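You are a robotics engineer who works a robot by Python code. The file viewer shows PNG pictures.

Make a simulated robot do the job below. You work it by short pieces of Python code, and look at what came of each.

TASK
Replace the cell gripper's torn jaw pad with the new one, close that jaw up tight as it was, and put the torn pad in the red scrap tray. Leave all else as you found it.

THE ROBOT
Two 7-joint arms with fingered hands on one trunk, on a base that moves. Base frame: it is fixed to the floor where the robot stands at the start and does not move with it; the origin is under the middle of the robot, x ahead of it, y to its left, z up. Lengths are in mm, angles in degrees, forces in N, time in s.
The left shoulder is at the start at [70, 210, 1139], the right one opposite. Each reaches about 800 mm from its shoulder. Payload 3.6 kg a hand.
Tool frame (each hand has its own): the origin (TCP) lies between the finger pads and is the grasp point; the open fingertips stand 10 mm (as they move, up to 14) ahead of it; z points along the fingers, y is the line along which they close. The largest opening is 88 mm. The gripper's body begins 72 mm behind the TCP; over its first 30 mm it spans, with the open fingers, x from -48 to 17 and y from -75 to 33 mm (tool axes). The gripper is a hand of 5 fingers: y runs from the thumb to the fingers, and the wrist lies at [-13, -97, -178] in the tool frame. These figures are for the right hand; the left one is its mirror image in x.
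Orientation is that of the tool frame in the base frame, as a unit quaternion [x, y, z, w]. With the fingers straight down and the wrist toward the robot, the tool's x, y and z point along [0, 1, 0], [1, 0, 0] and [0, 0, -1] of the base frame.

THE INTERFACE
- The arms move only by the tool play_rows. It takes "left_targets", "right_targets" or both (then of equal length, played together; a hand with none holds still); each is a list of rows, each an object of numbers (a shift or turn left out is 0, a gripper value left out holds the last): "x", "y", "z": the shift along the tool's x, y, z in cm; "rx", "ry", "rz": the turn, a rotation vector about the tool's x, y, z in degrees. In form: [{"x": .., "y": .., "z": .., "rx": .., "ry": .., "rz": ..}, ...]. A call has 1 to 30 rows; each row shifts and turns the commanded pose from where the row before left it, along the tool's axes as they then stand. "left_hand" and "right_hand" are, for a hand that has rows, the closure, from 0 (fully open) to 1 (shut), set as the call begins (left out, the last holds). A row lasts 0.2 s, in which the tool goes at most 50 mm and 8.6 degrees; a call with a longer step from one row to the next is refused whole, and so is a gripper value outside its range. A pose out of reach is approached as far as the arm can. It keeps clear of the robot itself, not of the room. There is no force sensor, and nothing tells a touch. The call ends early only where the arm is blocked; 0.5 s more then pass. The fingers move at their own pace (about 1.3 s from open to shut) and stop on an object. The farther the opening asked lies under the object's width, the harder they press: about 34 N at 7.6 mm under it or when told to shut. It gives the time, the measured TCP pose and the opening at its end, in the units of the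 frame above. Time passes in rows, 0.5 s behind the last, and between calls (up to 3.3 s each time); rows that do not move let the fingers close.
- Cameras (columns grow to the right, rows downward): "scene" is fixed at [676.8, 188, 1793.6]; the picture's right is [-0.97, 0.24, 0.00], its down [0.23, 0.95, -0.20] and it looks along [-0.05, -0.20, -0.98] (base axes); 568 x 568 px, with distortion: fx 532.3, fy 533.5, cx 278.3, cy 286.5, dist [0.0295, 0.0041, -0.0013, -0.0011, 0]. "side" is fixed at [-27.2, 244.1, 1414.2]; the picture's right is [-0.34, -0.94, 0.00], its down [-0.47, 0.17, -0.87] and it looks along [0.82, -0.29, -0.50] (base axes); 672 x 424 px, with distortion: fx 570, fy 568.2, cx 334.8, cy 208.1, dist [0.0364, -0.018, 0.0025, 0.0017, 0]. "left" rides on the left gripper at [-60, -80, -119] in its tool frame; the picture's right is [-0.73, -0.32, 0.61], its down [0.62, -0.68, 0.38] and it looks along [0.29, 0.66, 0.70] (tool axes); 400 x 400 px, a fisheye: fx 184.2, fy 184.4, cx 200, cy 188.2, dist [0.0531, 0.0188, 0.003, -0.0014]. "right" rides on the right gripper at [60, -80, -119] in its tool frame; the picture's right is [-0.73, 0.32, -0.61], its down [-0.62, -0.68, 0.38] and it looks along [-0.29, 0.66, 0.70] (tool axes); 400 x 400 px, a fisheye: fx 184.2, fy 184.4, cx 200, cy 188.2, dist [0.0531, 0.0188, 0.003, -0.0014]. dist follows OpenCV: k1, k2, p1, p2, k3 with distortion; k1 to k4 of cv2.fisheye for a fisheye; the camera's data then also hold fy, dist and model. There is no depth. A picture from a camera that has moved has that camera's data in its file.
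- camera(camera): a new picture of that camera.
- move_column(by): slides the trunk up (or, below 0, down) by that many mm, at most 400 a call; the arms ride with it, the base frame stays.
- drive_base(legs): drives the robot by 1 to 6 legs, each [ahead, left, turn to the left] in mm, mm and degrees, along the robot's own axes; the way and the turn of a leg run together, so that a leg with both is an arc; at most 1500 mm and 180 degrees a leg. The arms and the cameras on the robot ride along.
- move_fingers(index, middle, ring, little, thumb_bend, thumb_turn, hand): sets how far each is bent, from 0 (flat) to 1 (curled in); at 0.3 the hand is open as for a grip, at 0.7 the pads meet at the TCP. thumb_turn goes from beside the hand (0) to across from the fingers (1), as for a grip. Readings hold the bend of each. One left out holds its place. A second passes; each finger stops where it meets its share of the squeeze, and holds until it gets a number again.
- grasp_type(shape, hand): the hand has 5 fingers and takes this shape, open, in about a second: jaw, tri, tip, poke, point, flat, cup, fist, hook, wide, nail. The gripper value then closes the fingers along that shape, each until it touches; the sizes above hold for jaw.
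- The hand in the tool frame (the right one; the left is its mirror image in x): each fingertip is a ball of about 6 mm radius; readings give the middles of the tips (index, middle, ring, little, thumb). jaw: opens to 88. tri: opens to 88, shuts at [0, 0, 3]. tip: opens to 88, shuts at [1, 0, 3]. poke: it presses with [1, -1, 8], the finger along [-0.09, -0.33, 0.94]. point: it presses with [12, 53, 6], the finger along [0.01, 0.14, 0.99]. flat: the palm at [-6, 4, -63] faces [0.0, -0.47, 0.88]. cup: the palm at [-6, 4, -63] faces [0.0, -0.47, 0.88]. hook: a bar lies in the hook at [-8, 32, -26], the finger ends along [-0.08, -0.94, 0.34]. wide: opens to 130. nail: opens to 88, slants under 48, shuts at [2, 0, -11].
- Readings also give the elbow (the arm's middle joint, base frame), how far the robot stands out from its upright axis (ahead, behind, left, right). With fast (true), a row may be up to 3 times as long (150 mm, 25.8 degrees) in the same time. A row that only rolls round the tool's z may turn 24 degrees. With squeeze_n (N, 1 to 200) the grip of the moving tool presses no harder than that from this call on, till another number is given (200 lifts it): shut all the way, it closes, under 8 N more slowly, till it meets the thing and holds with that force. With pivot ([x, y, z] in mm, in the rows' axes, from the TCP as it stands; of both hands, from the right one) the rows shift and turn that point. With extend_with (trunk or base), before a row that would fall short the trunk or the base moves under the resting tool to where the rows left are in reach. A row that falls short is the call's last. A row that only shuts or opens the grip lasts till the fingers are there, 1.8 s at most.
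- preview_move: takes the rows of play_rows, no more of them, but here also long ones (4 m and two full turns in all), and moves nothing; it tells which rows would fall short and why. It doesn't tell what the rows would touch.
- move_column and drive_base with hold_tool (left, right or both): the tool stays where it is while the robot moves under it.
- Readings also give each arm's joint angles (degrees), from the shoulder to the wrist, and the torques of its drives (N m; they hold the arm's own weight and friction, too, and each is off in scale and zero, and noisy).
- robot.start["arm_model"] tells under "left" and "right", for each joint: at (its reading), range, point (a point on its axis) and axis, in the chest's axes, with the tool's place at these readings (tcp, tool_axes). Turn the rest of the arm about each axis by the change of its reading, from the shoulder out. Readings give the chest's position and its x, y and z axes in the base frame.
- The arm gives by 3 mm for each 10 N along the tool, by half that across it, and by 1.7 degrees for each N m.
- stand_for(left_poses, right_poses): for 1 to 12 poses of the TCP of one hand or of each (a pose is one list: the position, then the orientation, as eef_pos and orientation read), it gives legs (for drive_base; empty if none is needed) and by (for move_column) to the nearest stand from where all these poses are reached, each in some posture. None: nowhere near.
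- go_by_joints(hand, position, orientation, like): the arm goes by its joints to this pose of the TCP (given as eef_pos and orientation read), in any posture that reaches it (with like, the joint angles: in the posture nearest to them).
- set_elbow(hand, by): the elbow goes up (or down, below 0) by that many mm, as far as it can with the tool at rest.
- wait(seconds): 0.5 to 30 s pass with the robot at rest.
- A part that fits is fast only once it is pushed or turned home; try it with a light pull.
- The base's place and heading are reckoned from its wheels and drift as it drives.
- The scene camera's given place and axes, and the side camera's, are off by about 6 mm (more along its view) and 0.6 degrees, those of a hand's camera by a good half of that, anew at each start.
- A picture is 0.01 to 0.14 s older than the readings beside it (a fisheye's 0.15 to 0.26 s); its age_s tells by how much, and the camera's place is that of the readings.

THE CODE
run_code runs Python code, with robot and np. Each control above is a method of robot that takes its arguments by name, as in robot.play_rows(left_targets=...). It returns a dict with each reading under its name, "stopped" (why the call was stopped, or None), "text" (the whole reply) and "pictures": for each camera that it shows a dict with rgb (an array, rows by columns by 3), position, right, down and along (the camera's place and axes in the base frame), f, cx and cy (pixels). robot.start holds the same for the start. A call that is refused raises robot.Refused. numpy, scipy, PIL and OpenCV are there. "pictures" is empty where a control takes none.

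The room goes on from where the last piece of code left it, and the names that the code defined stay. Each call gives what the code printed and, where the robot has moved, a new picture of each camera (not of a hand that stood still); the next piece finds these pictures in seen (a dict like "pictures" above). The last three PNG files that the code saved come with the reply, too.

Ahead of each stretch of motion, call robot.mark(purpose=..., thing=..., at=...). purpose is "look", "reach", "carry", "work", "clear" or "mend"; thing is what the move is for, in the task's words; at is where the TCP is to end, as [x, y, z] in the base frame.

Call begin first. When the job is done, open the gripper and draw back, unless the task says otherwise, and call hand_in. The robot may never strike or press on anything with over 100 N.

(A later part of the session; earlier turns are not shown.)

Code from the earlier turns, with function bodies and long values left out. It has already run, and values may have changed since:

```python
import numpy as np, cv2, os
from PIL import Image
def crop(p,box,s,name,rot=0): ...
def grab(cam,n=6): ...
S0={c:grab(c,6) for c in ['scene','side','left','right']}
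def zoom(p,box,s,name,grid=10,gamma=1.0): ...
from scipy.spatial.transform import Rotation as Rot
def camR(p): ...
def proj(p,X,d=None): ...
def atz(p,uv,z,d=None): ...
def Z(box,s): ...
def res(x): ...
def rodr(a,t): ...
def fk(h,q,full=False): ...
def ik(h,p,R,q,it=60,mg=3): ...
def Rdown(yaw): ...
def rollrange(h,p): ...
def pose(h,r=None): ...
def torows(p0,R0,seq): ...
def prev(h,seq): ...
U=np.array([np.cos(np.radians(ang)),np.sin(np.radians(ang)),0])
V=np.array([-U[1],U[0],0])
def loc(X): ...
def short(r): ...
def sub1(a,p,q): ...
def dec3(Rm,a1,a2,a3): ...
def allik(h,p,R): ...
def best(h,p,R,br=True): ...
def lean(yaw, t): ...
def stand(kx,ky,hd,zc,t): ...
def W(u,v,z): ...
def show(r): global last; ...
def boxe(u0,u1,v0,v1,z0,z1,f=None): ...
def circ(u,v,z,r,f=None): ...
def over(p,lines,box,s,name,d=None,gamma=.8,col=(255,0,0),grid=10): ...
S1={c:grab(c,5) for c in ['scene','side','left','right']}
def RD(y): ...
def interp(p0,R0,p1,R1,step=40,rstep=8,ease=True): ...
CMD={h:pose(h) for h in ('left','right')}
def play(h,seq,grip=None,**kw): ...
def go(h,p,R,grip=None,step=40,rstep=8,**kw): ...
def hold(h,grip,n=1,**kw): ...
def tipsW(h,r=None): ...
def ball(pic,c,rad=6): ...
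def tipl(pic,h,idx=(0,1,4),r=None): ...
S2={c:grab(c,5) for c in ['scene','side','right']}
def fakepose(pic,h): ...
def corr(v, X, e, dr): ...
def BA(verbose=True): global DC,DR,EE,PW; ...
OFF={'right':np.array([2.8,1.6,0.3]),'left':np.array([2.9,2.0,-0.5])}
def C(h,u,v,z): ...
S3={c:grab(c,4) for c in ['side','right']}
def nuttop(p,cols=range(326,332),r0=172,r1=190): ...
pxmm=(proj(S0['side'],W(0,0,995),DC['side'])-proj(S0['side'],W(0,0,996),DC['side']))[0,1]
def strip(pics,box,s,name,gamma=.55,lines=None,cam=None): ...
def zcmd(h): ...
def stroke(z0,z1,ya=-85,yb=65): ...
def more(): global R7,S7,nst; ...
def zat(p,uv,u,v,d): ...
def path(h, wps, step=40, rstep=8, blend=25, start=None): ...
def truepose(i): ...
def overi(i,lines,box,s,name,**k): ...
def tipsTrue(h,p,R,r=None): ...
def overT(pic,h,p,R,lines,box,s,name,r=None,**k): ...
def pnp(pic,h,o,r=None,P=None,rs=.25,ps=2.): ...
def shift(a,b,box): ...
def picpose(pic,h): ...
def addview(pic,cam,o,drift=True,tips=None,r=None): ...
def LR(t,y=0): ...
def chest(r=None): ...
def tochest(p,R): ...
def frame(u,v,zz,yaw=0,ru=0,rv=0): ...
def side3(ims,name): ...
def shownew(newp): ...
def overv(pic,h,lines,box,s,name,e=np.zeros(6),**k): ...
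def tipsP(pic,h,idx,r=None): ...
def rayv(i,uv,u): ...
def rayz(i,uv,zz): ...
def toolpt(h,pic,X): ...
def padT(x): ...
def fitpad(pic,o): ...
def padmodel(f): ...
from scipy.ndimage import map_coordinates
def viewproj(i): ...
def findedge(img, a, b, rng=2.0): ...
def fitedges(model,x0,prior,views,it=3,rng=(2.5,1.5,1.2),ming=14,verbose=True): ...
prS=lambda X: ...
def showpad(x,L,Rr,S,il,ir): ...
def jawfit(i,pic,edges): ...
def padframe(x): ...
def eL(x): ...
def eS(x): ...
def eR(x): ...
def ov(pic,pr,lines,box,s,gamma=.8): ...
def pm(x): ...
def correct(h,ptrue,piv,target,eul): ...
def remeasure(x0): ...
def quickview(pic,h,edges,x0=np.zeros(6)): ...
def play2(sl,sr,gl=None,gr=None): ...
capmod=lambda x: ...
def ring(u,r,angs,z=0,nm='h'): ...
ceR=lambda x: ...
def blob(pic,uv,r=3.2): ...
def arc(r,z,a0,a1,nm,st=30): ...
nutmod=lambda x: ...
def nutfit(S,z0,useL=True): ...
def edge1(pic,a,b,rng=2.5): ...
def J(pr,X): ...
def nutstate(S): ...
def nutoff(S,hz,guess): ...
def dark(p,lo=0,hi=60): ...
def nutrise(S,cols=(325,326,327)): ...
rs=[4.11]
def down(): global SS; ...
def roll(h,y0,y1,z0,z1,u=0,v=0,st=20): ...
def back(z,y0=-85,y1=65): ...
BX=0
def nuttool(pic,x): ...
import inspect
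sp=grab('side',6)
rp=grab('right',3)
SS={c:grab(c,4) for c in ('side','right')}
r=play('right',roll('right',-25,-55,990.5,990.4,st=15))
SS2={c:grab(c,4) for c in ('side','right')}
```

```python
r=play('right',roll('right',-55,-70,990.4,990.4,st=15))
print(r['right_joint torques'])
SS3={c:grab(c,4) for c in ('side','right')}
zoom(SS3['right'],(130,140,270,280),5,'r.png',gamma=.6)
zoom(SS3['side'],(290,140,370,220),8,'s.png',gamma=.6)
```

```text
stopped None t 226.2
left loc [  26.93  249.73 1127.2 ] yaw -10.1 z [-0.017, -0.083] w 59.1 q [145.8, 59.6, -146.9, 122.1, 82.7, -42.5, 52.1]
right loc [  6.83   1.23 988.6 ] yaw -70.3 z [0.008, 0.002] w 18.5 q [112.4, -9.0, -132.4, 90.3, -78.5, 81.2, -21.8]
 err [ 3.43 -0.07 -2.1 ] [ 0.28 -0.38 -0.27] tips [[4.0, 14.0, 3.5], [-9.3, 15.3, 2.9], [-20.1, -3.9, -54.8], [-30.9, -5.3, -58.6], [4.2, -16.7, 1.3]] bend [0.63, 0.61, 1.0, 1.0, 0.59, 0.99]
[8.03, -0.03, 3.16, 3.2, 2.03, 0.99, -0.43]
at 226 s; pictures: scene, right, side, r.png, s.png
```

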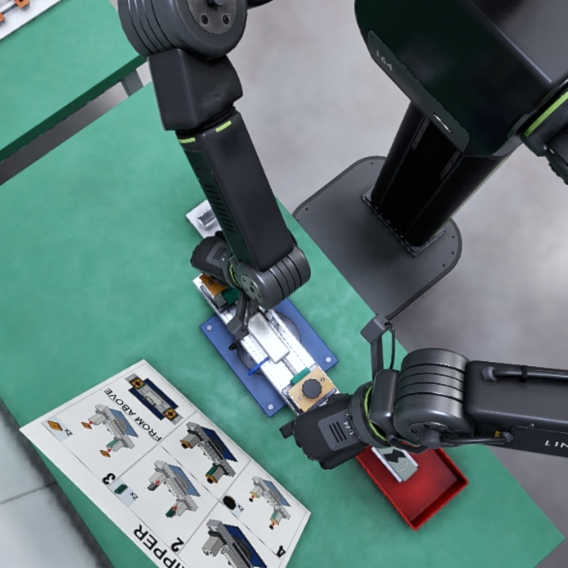

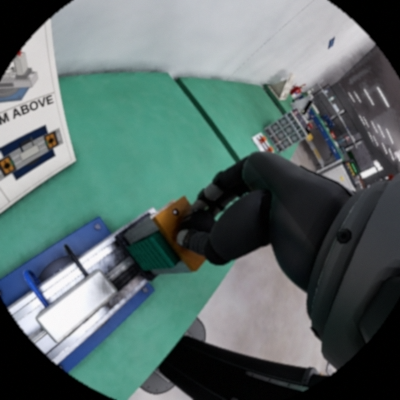

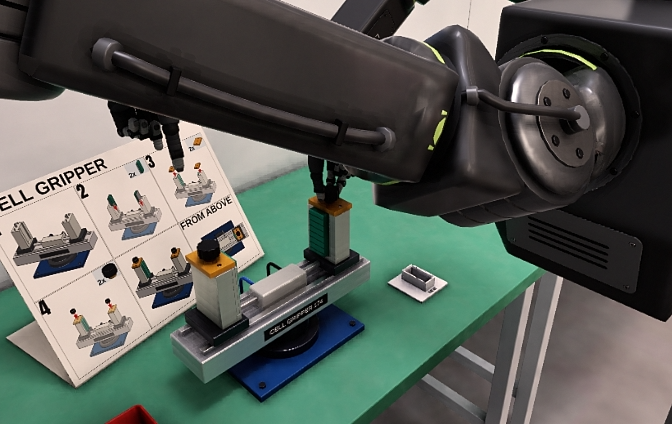

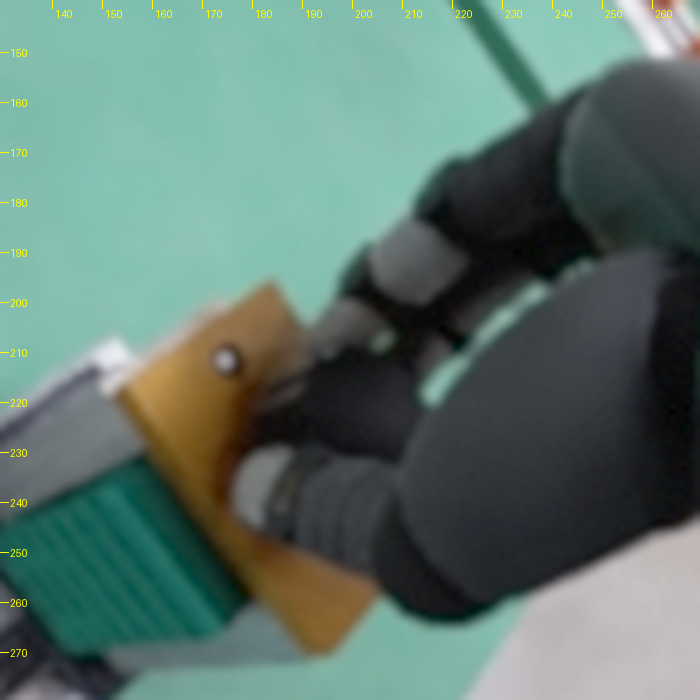

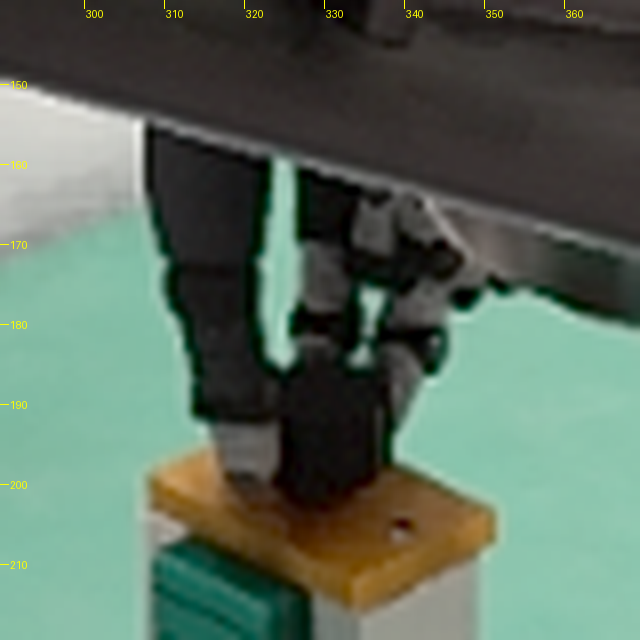

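```python
r=play('right',roll('right',-70,-85,990.4,990.4,st=15))
print(r['right_joint torques'])
SS4={c:grab(c,6) for c in ('side','right')}
print(nutrise(SS4))
zoom(SS4['right'],(130,140,270,280),5,'r.png',gamma=.6)
strip([S0['side'],SS4['side']],(300,165,360,220),8,'s.png',gamma=.6)
```

```text
stopped None t 227.2
left loc [  24.44  249.34 1128.  ] yaw -10.1 z [-0.017, -0.083] w 59.1 q [145.3, 59.7, -147.1, 122.1, 82.2, -42.1, 52.3]
right loc [  4.88   0.36 987.7 ] yaw -85.1 z [0.005, -0.005] w 16.8 q [113.2, -14.3, -138.1, 82.6, -64.4, 80.9, -17.6]
 err [ 1.48 -0.94 -3.  ] [-0.13 -0.39 -0.14] tips [[6.8, 13.8, 2.8], [-11.3, 13.0, 1.6], [-20.1, -3.9, -54.8], [-30.9, -5.3, -58.6], [12.6, -9.2, 0.2]] bend [0.63, 0.64, 1.0, 1.0, 0.63, 0.93]
[10.3, 0.05, 4.27, -1.39, 1.08, 0.28, -0.21]
-0.10340749567637617
at 227 s; pictures: scene, right, side, r.png, s.png
```

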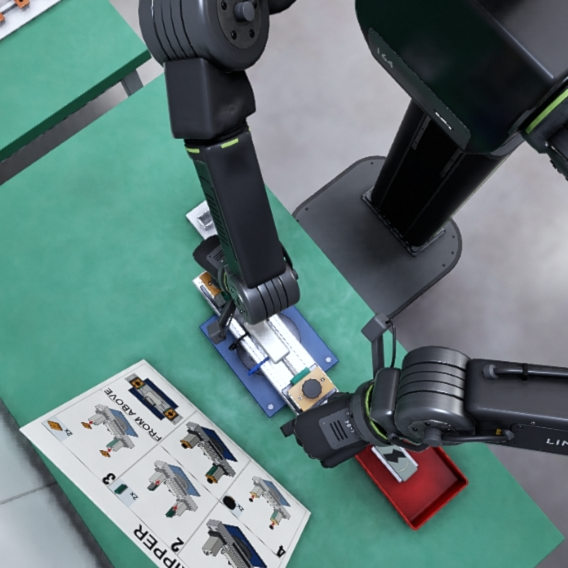

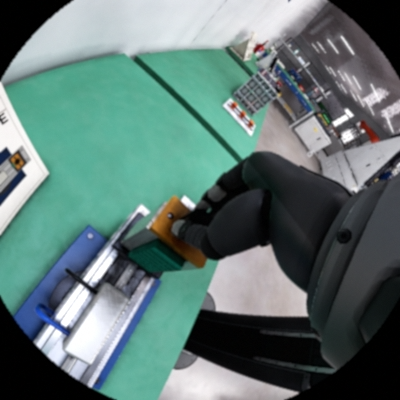

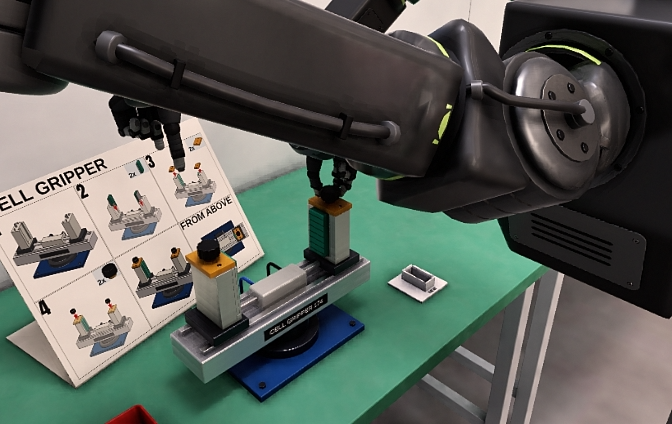

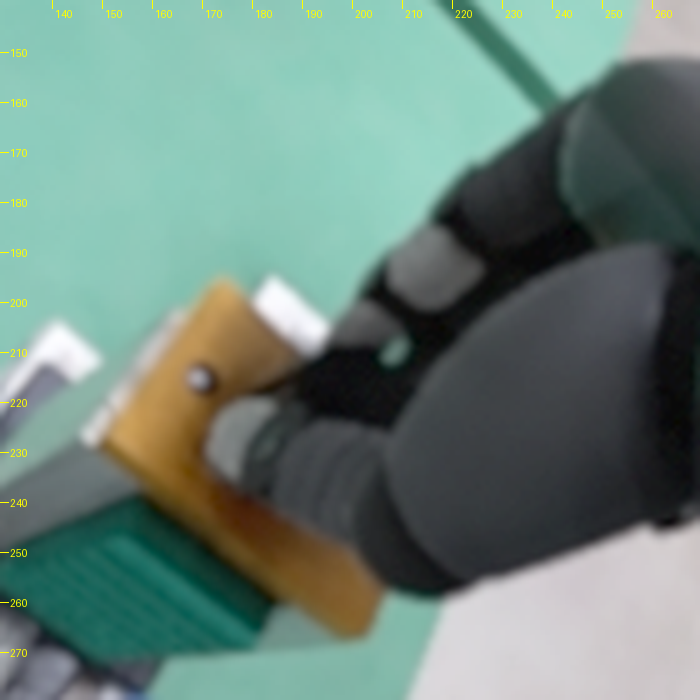

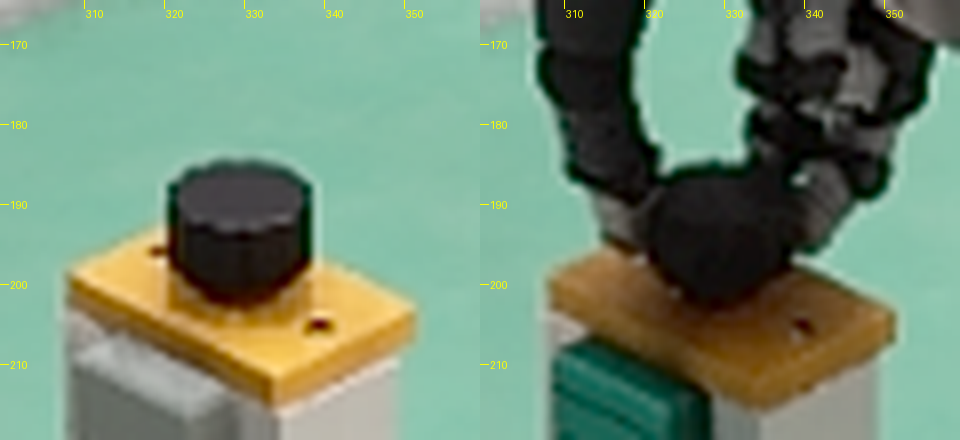

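```python
rs.append(nutrise(SS4))
r=back(990.4,-85,5)
print(r['right_joint torques'])
So={c:grab(c,4) for c in ('side','right')}
r=play('right',[CMD['right']]+roll('right',5,-40,990.4,990.4,st=15),grip=1.0)
print(r['right_joint torques'])
SS5={c:grab(c,4) for c in ('side','right')}
strip([So['right'],SS5['right']],(130,140,270,280),4,'r.png',gamma=.6)
strip([So['side'],SS5['side']],(300,165,360,220),8,'s.png',gamma=.6)
```

```text
stopped None t 230.2
left loc [  23.56  251.73 1129.2 ] yaw -10.1 z [-0.015, -0.087] w 59.1 q [145.5, 59.5, -146.9, 121.6, 83.1, -42.3, 51.6]
right loc [  3.19   2.9  988.4 ] yaw 5.1 z [0.004, -0.002] w 44.2 q [109.3, 14.8, -127.5, 117.0, -129.6, 61.7, -65.8]
 err [-0.21  1.6  -2.3 ] [-0.02 -0.26  0.06] tips [[7.6, 27.6, 3.1], [-8.2, 28.5, 3.6], [-21.3, -6.4, -46.6], [-30.5, -7.1, -51.5], [-0.4, -28.7, 1.8]] bend [0.5, 0.5, 0.95, 0.96, 0.5, 1.0]
[10.11, 0.91, 3.17, -1.12, -0.21, 0.07, 0.05]
stopped None t 233.1
left loc [  24.97  250.97 1129.1 ] yaw -10.1 z [-0.017, -0.083] w 59.1 q [145.2, 59.4, -147.0, 121.9, 82.3, -42.0, 52.3]
right loc [  2.83   1.63 988.9 ] yaw -40.0 z [0.005, -0.003] w 16.6 q [111.1, -0.8, -128.6, 104.3, -101.9, 77.6, -34.8]
 err [-0.57  0.33 -1.8 ] [-0.04 -0.32  0.04] tips [[7.8, 15.9, 2.9], [-8.7, 16.9, 3.3], [-20.9, -4.0, -54.6], [-30.7, -4.8, -59.9], [-3.6, -16.6, 1.3]] bend [0.6, 0.6, 1.0, 1.0, 0.6, 1.0]
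[10.37, 1.11, 3.31, -1.66, -0.23, -0.08, 0.07]
at 233 s; pictures: scene, right, side, r.png, s.png
```

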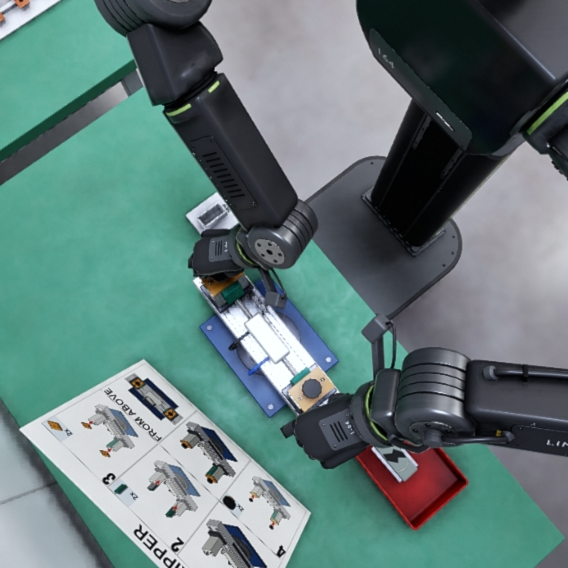

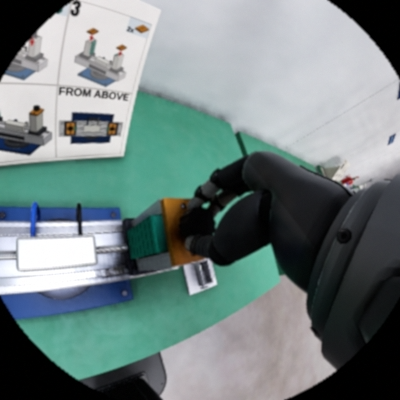

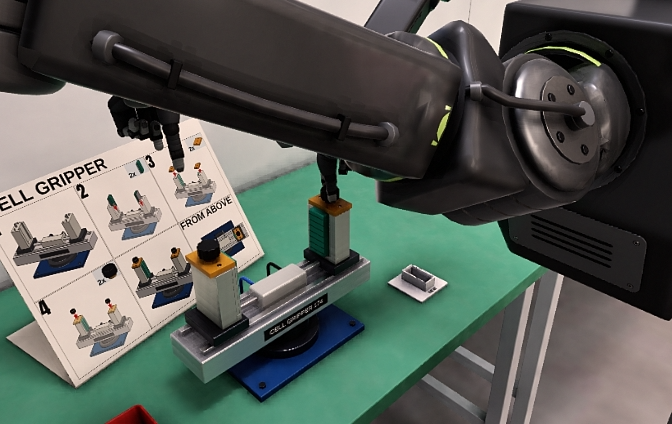

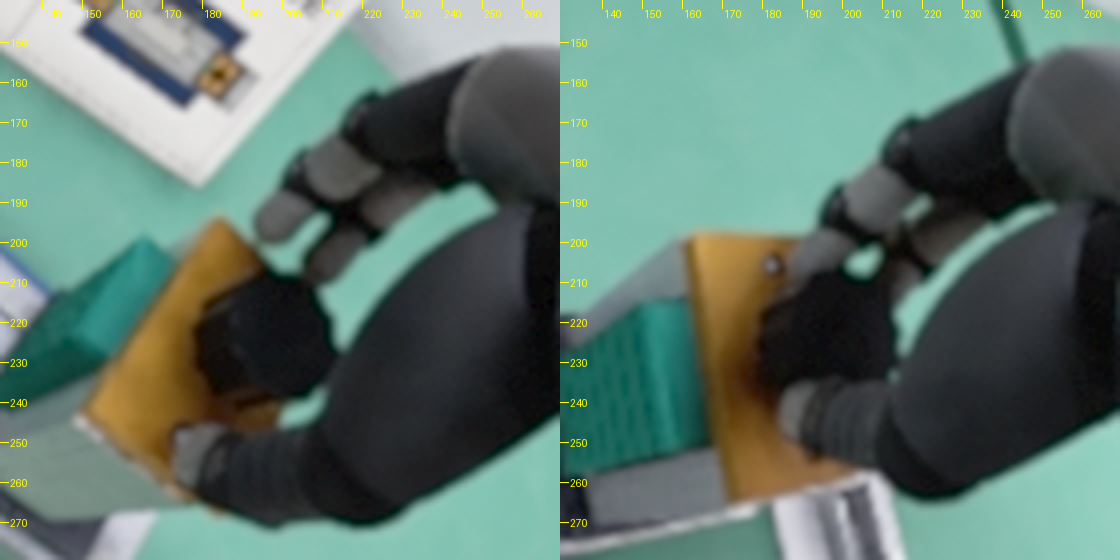

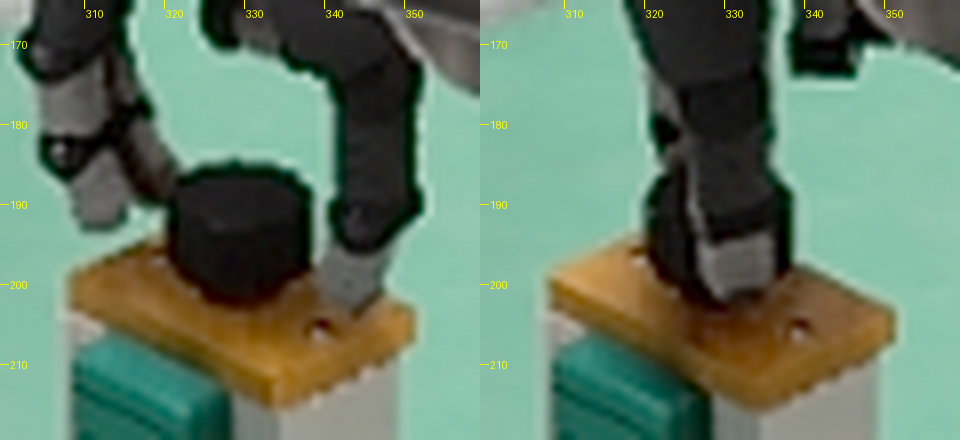

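```python
print('open view',(184.57-nuttop(So['side'],r0=175))/pxmm, nutrise(So))
r=play('right',roll('right',-40,-85,990.4,990.4,st=15))
print(r['right_joint torques'])
SS6={c:grab(c,8) for c in ('side','right')}
print(nutrise(SS6), rs[-1])
strip([SS4['right'],SS6['right']],(130,140,270,280),4,'r.png',gamma=.6)
strip([SS4['side'],SS6['side']],(300,165,360,220),8,'s.png',gamma=.6)
```

```text
open view -0.17425121779301644 0.024294034151422835
stopped None t 234.5
left loc [  25.59  251.12 1129.  ] yaw -10.1 z [-0.017, -0.083] w 59.1 q [145.5, 59.5, -146.9, 121.9, 82.8, -42.3, 51.9]
right loc [  4.91   3.54 989.3 ] yaw -84.7 z [0.009, -0.008] w 14.8 q [113.8, -14.5, -138.0, 82.7, -64.1, 80.9, -18.0]
 err [ 1.51  2.24 -1.4 ] [-0.19 -0.64  0.34] tips [[9.5, 12.9, 2.9], [-5.8, 17.9, 3.7], [-20.9, -4.0, -54.6], [-30.7, -4.8, -59.9], [-10.1, -13.7, 0.5]] bend [0.63, 0.59, 1.0, 1.0, 0.6, 1.0]
[10.24, 0.92, 3.31, -2.18, 1.17, 0.62, 0.13]
6.501494833067776 -0.10340749567637617
at 235 s; pictures: scene, right, side, r.png, s.png
```

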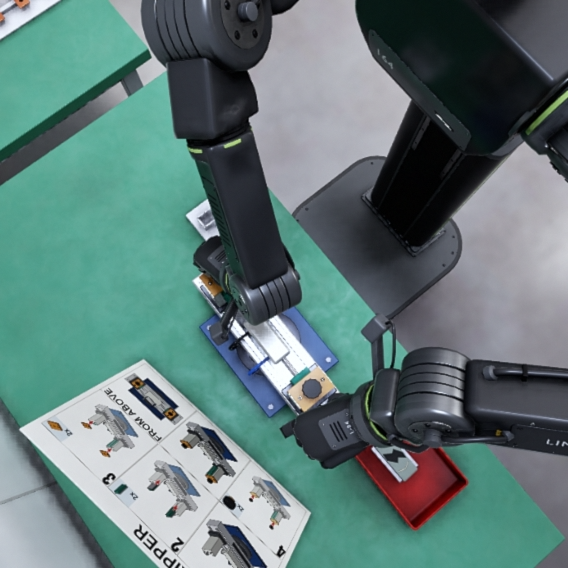

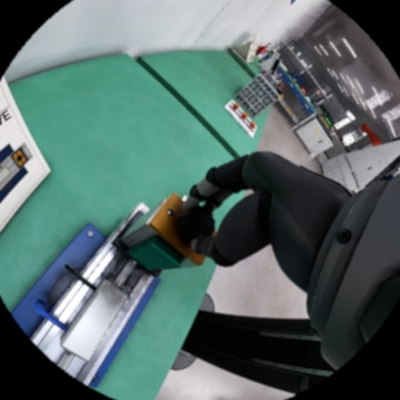

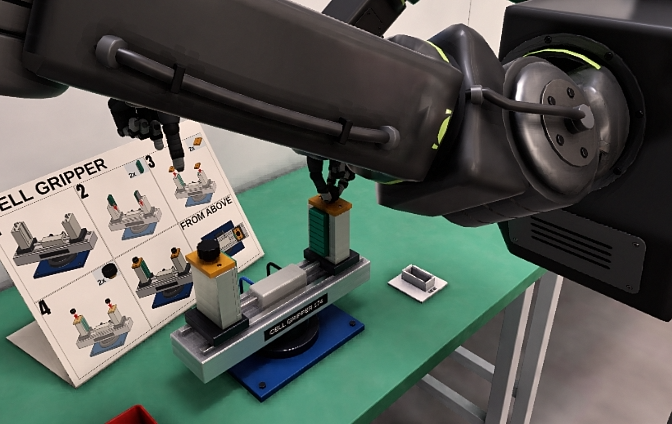

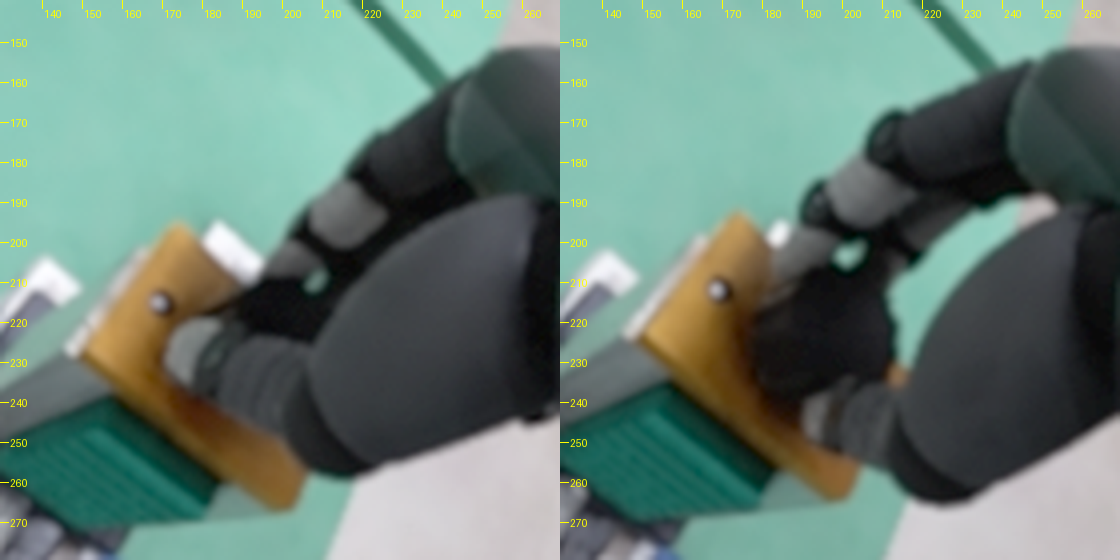

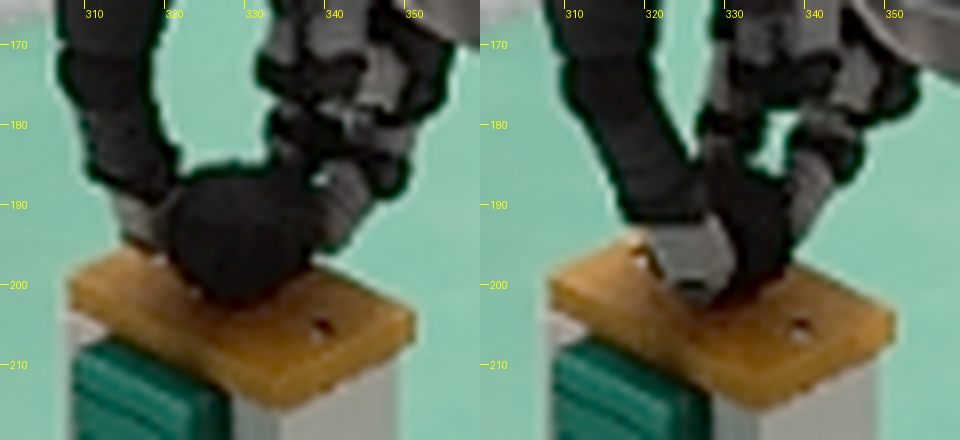

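```python
r=hold('right',.5,1)
print(r['right_joint torques'])
So2={c:grab(c,10) for c in ('side','right')}
for nm,S in [('S0',S0),('SS4',SS4),('So',So),('So2',So2)]:
    out=[]
    for c in range(322,337):
        try: out.append(nuttop(S['side'],cols=[c],r0=177))
        except Exception as e: out.append(np.nan)
    print(nm,np.round(out,2))
strip([So['right'],So2['right']],(150,170,240,260),6,'r.png',gamma=.45)
strip([S0['side'],So['side'],So2['side']],(312,176,346,210),12,'s.png',gamma=.45)
```

```text
stopped None t 237.1
left loc [  24.73  251.41 1128.9 ] yaw -10.1 z [-0.015, -0.087] w 59.1 q [145.4, 59.4, -146.9, 121.7, 82.8, -42.2, 51.9]
right loc [  2.2   1.7 988.1] yaw -85.0 z [0.004, -0.003] w 44.6 q [113.6, -14.0, -137.9, 83.1, -64.0, 80.8, -17.8]
 err [-1.2  0.4 -2.6] [-0.05 -0.25 -0.03] tips [[7.7, 28.5, 3.3], [-6.8, 27.7, 2.8], [-20.8, -6.0, -45.6], [-31.1, -6.6, -52.0], [0.3, -28.8, 2.7]] bend [0.5, 0.5, 0.95, 0.96, 0.5, 1.0]
[11.14, 2.94, 2.28, -3.08, -0.03, 0.42, -0.02]
S0 [186.64 185.59 185.34 185.29 184.75 184.53 184.49 184.61 184.57 184.47 184.57 184.78 185.05 185.37 185.72]
numpy/_core/fromnumeric.py:3860: RuntimeWarning: Mean of empty slice.
  return _methods._mean(a, axis=axis, dtype=dtype,
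numpy/_core/_methods.py:144: RuntimeWarning: invalid value encountered in scalar divide
  ret = ret.dtype.type(ret / rcount)
SS4 [182.58 185.84 185.43 185.11 184.87 184.77 184.57 184.44 184.75 184.75 184.83    nan 178.96 179.85 179.92]
So [185.11 185.71 185.4  184.89 184.86 184.77 184.57 184.37 184.69 184.75 184.76 184.77 185.13 185.6  185.71]
So2 [186.23 185.76 185.53 184.89 184.76 184.77 184.72 184.55 184.36 184.5  184.8  184.84 184.82 177.17 178.78]
at 237 s; pictures: scene, right, side, r.png, s.png
```

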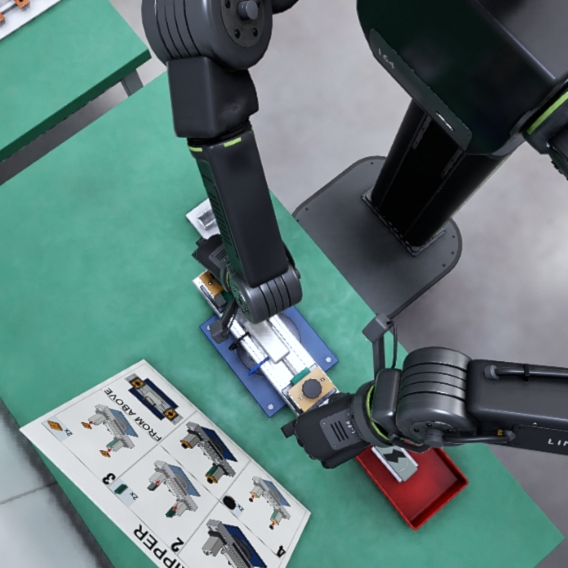

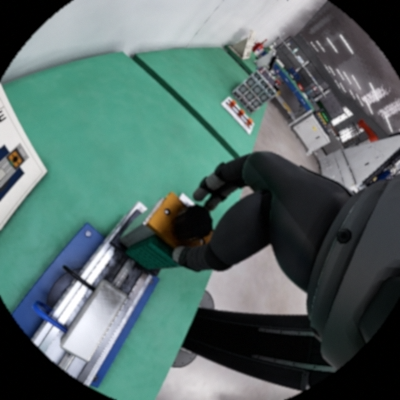

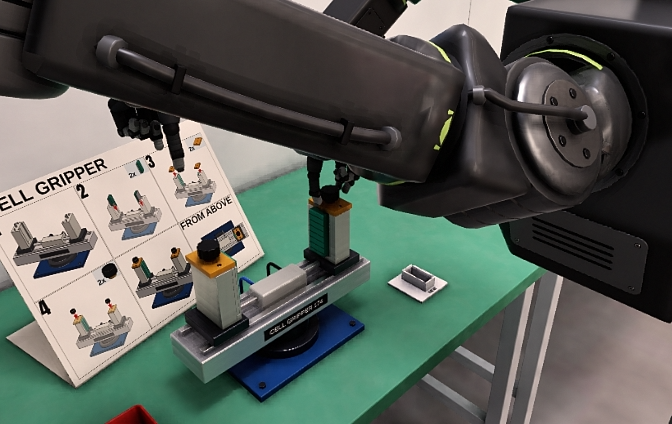

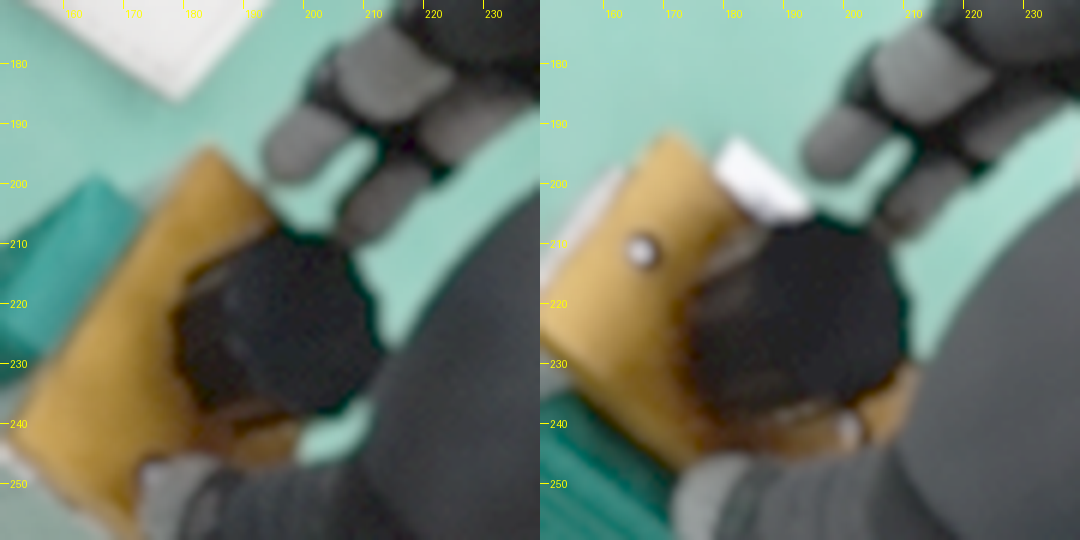

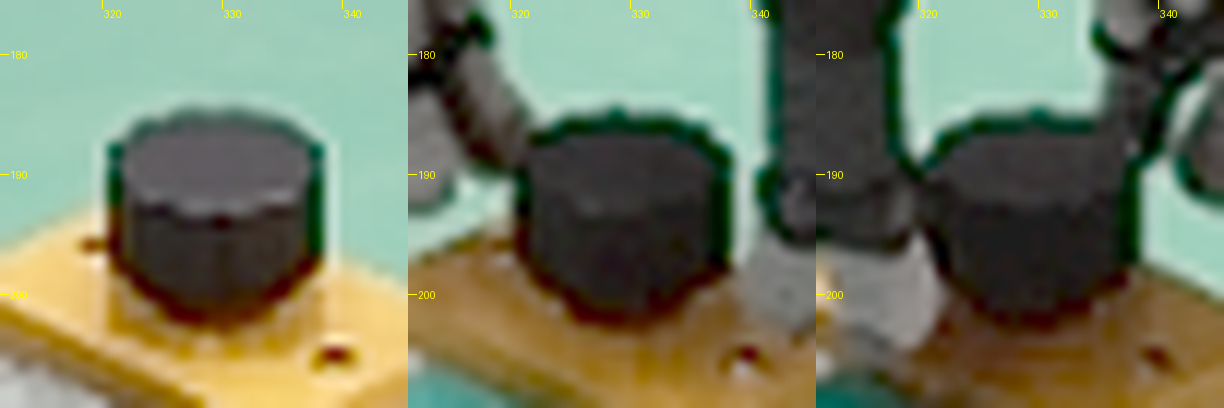

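```python
am=robot.start['arm_model']['right']
print(type(am), am.keys() if isinstance(am,dict) else '')
print(am)
print([k for k in r.keys()])
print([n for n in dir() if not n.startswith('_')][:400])
```

```text
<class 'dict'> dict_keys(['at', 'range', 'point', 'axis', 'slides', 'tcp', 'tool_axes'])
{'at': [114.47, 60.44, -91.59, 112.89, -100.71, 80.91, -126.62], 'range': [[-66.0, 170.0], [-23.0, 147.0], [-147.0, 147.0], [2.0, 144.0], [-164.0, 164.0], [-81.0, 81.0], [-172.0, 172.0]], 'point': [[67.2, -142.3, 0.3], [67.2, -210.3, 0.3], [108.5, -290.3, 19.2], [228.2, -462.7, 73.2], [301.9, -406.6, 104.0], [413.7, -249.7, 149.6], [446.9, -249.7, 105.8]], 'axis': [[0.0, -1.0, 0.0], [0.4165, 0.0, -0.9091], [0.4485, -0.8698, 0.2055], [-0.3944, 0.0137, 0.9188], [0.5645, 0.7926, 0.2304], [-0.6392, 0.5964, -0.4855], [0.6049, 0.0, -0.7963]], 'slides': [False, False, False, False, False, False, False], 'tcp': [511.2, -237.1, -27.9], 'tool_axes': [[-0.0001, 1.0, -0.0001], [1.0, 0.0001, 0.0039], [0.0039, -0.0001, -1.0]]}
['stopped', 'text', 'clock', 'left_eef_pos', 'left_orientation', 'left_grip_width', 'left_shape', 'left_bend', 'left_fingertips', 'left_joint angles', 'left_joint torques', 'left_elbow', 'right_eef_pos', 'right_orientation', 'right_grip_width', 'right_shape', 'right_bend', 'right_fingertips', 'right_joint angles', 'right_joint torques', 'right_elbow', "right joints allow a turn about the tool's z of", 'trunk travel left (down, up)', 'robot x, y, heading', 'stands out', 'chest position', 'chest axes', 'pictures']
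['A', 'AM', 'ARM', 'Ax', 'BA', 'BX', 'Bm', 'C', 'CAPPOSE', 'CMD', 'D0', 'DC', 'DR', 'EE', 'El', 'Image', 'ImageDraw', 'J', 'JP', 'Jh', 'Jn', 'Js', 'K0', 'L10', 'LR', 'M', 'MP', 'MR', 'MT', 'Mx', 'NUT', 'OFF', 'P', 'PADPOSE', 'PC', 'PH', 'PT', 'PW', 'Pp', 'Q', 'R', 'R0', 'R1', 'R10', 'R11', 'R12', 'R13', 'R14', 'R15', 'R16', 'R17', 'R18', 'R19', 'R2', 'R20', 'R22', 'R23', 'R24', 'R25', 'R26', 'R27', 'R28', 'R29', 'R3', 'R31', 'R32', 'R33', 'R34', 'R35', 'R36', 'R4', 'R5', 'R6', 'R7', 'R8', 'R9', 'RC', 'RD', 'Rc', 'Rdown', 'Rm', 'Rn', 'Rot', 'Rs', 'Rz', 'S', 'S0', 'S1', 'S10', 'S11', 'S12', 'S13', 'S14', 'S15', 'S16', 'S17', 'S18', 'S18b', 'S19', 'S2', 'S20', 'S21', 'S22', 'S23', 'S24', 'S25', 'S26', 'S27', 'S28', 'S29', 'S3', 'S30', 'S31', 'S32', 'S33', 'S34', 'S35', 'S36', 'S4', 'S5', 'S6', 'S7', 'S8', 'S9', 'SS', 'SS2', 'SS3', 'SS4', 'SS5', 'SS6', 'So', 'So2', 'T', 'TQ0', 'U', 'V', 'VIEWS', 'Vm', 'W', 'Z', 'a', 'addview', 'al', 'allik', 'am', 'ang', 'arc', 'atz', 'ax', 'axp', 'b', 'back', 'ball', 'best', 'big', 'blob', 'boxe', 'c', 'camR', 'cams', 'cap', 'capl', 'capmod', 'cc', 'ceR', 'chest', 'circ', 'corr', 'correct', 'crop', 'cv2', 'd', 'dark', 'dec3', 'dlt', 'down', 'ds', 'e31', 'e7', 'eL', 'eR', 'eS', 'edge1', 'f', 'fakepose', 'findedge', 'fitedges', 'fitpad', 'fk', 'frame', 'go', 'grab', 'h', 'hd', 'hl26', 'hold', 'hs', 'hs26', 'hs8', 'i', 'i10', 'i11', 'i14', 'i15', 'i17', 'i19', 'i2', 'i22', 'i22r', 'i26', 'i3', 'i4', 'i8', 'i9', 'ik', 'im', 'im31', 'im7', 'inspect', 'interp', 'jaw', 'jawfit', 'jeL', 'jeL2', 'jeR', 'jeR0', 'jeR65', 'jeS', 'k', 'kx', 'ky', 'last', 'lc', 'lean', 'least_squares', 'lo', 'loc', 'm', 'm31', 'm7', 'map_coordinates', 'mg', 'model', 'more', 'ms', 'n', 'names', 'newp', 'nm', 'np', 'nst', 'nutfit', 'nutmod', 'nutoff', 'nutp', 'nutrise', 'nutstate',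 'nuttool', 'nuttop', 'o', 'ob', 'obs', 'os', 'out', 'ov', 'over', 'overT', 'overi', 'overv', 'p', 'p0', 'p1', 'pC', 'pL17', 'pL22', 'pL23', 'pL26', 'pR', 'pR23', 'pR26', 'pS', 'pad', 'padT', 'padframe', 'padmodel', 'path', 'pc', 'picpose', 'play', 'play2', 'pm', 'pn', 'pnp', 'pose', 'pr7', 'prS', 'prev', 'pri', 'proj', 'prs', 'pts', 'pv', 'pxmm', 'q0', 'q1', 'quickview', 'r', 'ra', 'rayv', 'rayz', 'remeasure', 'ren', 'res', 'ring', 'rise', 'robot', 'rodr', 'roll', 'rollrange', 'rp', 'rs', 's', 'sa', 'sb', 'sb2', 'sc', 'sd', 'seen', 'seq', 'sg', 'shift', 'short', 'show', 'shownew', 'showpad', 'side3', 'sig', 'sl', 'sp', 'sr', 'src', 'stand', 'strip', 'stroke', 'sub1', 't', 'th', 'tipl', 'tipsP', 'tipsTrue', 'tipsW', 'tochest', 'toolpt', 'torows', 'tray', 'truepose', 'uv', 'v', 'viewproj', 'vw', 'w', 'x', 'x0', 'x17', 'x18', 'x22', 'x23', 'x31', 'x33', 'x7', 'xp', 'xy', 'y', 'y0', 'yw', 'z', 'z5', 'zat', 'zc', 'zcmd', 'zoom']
at 237 s; pictures: none, as the robot has not moved
```

```python
def jac(q):
    pts=np.array(am['point'],float).copy(); ax=np.array(am['axis'],float).copy(); tcp=np.array(am['tcp'],float); T=np.array(am['tool_axes'],float)
    for i in range(7):
        Rr=Rot.from_rotvec(ax[i]/np.linalg.norm(ax[i])*np.radians(q[i]-am['at'][i])).as_matrix(); o=pts[i].copy()
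        for j in range(i+1,7):
            pts[j]=o+Rr@(pts[j]-o); ax[j]=Rr@ax[j]
        tcp=o+Rr@(tcp-o); T=(Rr@T.T).T
    Jm=np.zeros((6,7))
    for i in range(7):
        Jm[:3,i]=T@np.cross(ax[i],(tcp-pts[i])/1000); Jm[3:,i]=T@ax[i]
    return Jm
q=[113.6,-14.0,-137.9,83.1,-64.0,80.8,-17.8]
Jm=jac(q); print(np.round(Jm,3))
op=np.array([11.14,2.94,2.28,-3.08,-0.03,0.42,-0.02])
for nm,t in [('stall',[10.24,0.92,3.31,-2.18,1.17,0.62,0.13]),('prev',[10.3,0.05,4.27,-1.39,1.08,0.28,-0.21])]:
    d=np.array(t)-op
    sg_=np.array([1,1,.7,.7,.2,.15,.1])
    A_=np.vstack([Jm.T/sg_[:,None], np.diag([1/15,1/15,1/15,1/.2,1/.2,1/2])]); b_=np.r_[d/sg_,np.zeros(6)]
    w_=np.linalg.lstsq(A_,b_,rcond=None)[0]; cov=np.linalg.inv(A_.T@A_)
    print(nm,np.round(w_,2),np.round(np.sqrt(np.diag(cov)),2))
print(r['text'])
# knurl in hand camera pictures: first approach vs now
for nm in ['S3','S4','S5','S6','S7','S8']:
    S=globals()[nm]; print(nm, type(S), list(S.keys()) if isinstance(S,dict) else '')
```

```text
[[ 0.27  0.16 -0.11 -0.33 -0.18 -0.06  0.03]
 [ 0.02  0.27 -0.4   0.07 -0.04  0.17  0.01]
 [-0.4  -0.08 -0.08  0.13  0.04 -0.09 -0.01]
 [-0.08  0.39  0.91 -0.37  0.3  -0.95  0.  ]
 [ 1.    0.03 -0.17 -0.75 -0.65 -0.24  0.6 ]
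 [ 0.    0.92 -0.38 -0.55  0.69  0.18  0.8 ]]
stall [-5.   -2.   -1.19 -0.05  0.02  0.37] [1.23 1.24 1.8  0.19 0.18 0.15]
prev [-5.88 -3.68 -1.16 -0.05  0.05 -0.04] [1.23 1.24 1.8  0.19 0.18 0.15]
clock: 237.1
left_eef_pos: [645.8, 220.9, 1128.9]
left_orientation: [0.611, 0.79, -0.027, 0.035]
left_grip_width: 59.1
left_shape: tip
left_bend: [0.43, 0.93, 0.95, 0.96, 0.41, 1.0]
left_fingertips: [[0.9, 35.1, 2.8], [7.6, -2.8, -39.5], [21.4, -6.2, -47.5], [30.6, -6.3, -52.8], [0.1, -34.4, 3.1]]
left_joint angles: [145.4, 59.4, -146.9, 121.7, 82.8, -42.2, 51.9]
left_joint torques: [7.95, -6.58, 5.28, -2.43, -0.35, 0.4, -0.06]
left_elbow: [272.1, 294.7, 1383.3]
right_eef_pos: [729.6, -15.4, 988.1]
right_orientation: [0.967, 0.256, 0.002, 0.001]
right_grip_width: 44.6
right_shape: tri
right_bend: [0.5, 0.5, 0.95, 0.96, 0.5, 1.0]
right_fingertips: [[7.7, 28.5, 3.3], [-6.8, 27.7, 2.8], [-20.8, -6.0, -45.6], [-31.1, -6.6, -52.0], [0.3, -28.8, 2.7]]
right_joint angles: [113.6, -14.0, -137.9, 83.1, -64.0, 80.8, -17.8]
right_joint torques: [11.14, 2.94, 2.28, -3.08, -0.03, 0.42, -0.02]
right_elbow: [663.5, -165.6, 1357.6]
right joints allow a turn about the tool's z of: [10.0, -140.0]
trunk travel left (down, up): [-795.0, 145.0]
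robot x, y, heading: [301.7, -202.0, 25.4]
stands out: [542.0, 267.0, 546.0, 273.0]
chest position: [301.9, -205.4, 1257.9]
chest axes: [[0.905, 0.4254, -0.0028], [-0.4254, 0.905, -0.0016], [0.0018, 0.0026, 1.0]]
S3 <class 'dict'> ['side', 'right']
S4 <class 'dict'> ['side', 'right', 'scene']
S5 <class 'dict'> ['side', 'right']
S6 <class 'dict'> ['side', 'right']
S7 <class 'dict'> ['side', 'right']
S8 <class 'dict'> ['side', 'right']
at 237 s; pictures: none, as the robot has not moved
```

```python
for nm in ['S3','S4','S5','S6','S7','S8','S9','S10','So','So2']:
    S=globals()[nm]
    if 'right' in S:
        pc_=S['right']; print(nm, np.round(loc(np.array(pc_['position'])),1), np.round(pc_['along'],2))
```

```text
S3 [  55.2   85.5 1108.6] [ 0.07 -0.72 -0.7 ]
S4 [ -85.   -46.4 1108.7] [ 0.3   0.66 -0.69]
S5 [ -86.   -45.4 1110.4] [ 0.29  0.66 -0.69]
S6 [ -84.9  -45.2 1111.7] [ 0.3   0.66 -0.69]
S7 [ -85.9  -44.6 1116.5] [ 0.3   0.66 -0.69]
S8 [ -37.8 -144.7  899.5] [ 0.58  0.42 -0.7 ]
S9 [ -76.4   61.  1120.5] [ 0.72  0.01 -0.7 ]
S10 [ -77.6   61.6 1091.4] [ 0.72  0.01 -0.7 ]
So [ -81.9   57.7 1107. ] [ 0.72  0.07 -0.69]
So2 [  55.1   86.8 1107.6] [ 0.08 -0.72 -0.69]
at 237 s; pictures: none, as the robot has not moved
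```

```python
def rect(pic,z=995,c=(0,0),h=22,s=12,gamma=.5):
    g=np.arange(-h*s,h*s)/s; uu,vv=np.meshgrid(g,g,indexing='ij')
    X=W(0,0,z)+(-uu.ravel()+c[0])[:,None]*U+(-vv.ravel()+c[1])[:,None]*V
    px=proj(pic,X)
    im_=np.stack([map_coordinates(pic['rgb'][:,:,k].astype(float),[px[:,1],px[:,0]],order=3) for k in range(3)],-1).reshape(uu.shape+(3,))
    return (np.clip(im_/255,0,1)**gamma*255).astype(np.uint8)
ims=[rect(S['right']) for S in (S3,So2,So)]
Image.fromarray(np.hstack(ims)).save('rect.png')
strip([S3['right'],So2['right']],(160,190,225,255),9,'r.png',gamma=.45)
strip([S0['side'],S3['side'],So2['side']],(312,176,346,210),12,'s.png',gamma=.45)
for nm,S in [('S0',S0),('S1',S1),('S2',S2),('S3',S3),('So2',So2)]:
    out=[]
    for c in range(322,337):
        try: out.append(nuttop(S['side'],cols=[c],r0=177))
        except Exception as e: out.append(np.nan)
    print(nm,np.round(out,2))
```

```text
S0 [186.64 185.59 185.34 185.29 184.75 184.53 184.49 184.61 184.57 184.47 184.57 184.78 185.05 185.37 185.72]
S1 [186.61 185.59 185.35 185.3  184.75 184.54 184.49 184.62 184.57 184.47 184.57 184.78 185.05 185.37 185.71]
S2 [186.6  185.64 185.38 185.33 184.8  184.56 184.53 184.65 184.59 184.51 184.61 184.82 185.1  185.41 185.76]
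S3 [180.09 184.14 184.86 185.26 184.83 184.59 184.49 179.75 177.93 178.69 178.97 178.89 179.   178.86 175.75]
So2 [186.23 185.76 185.53 184.89 184.76 184.77 184.72 184.55 184.36 184.5  184.8  184.84 184.82 177.17 178.78]
at 237 s; pictures: rect.png, r.png, s.png
```

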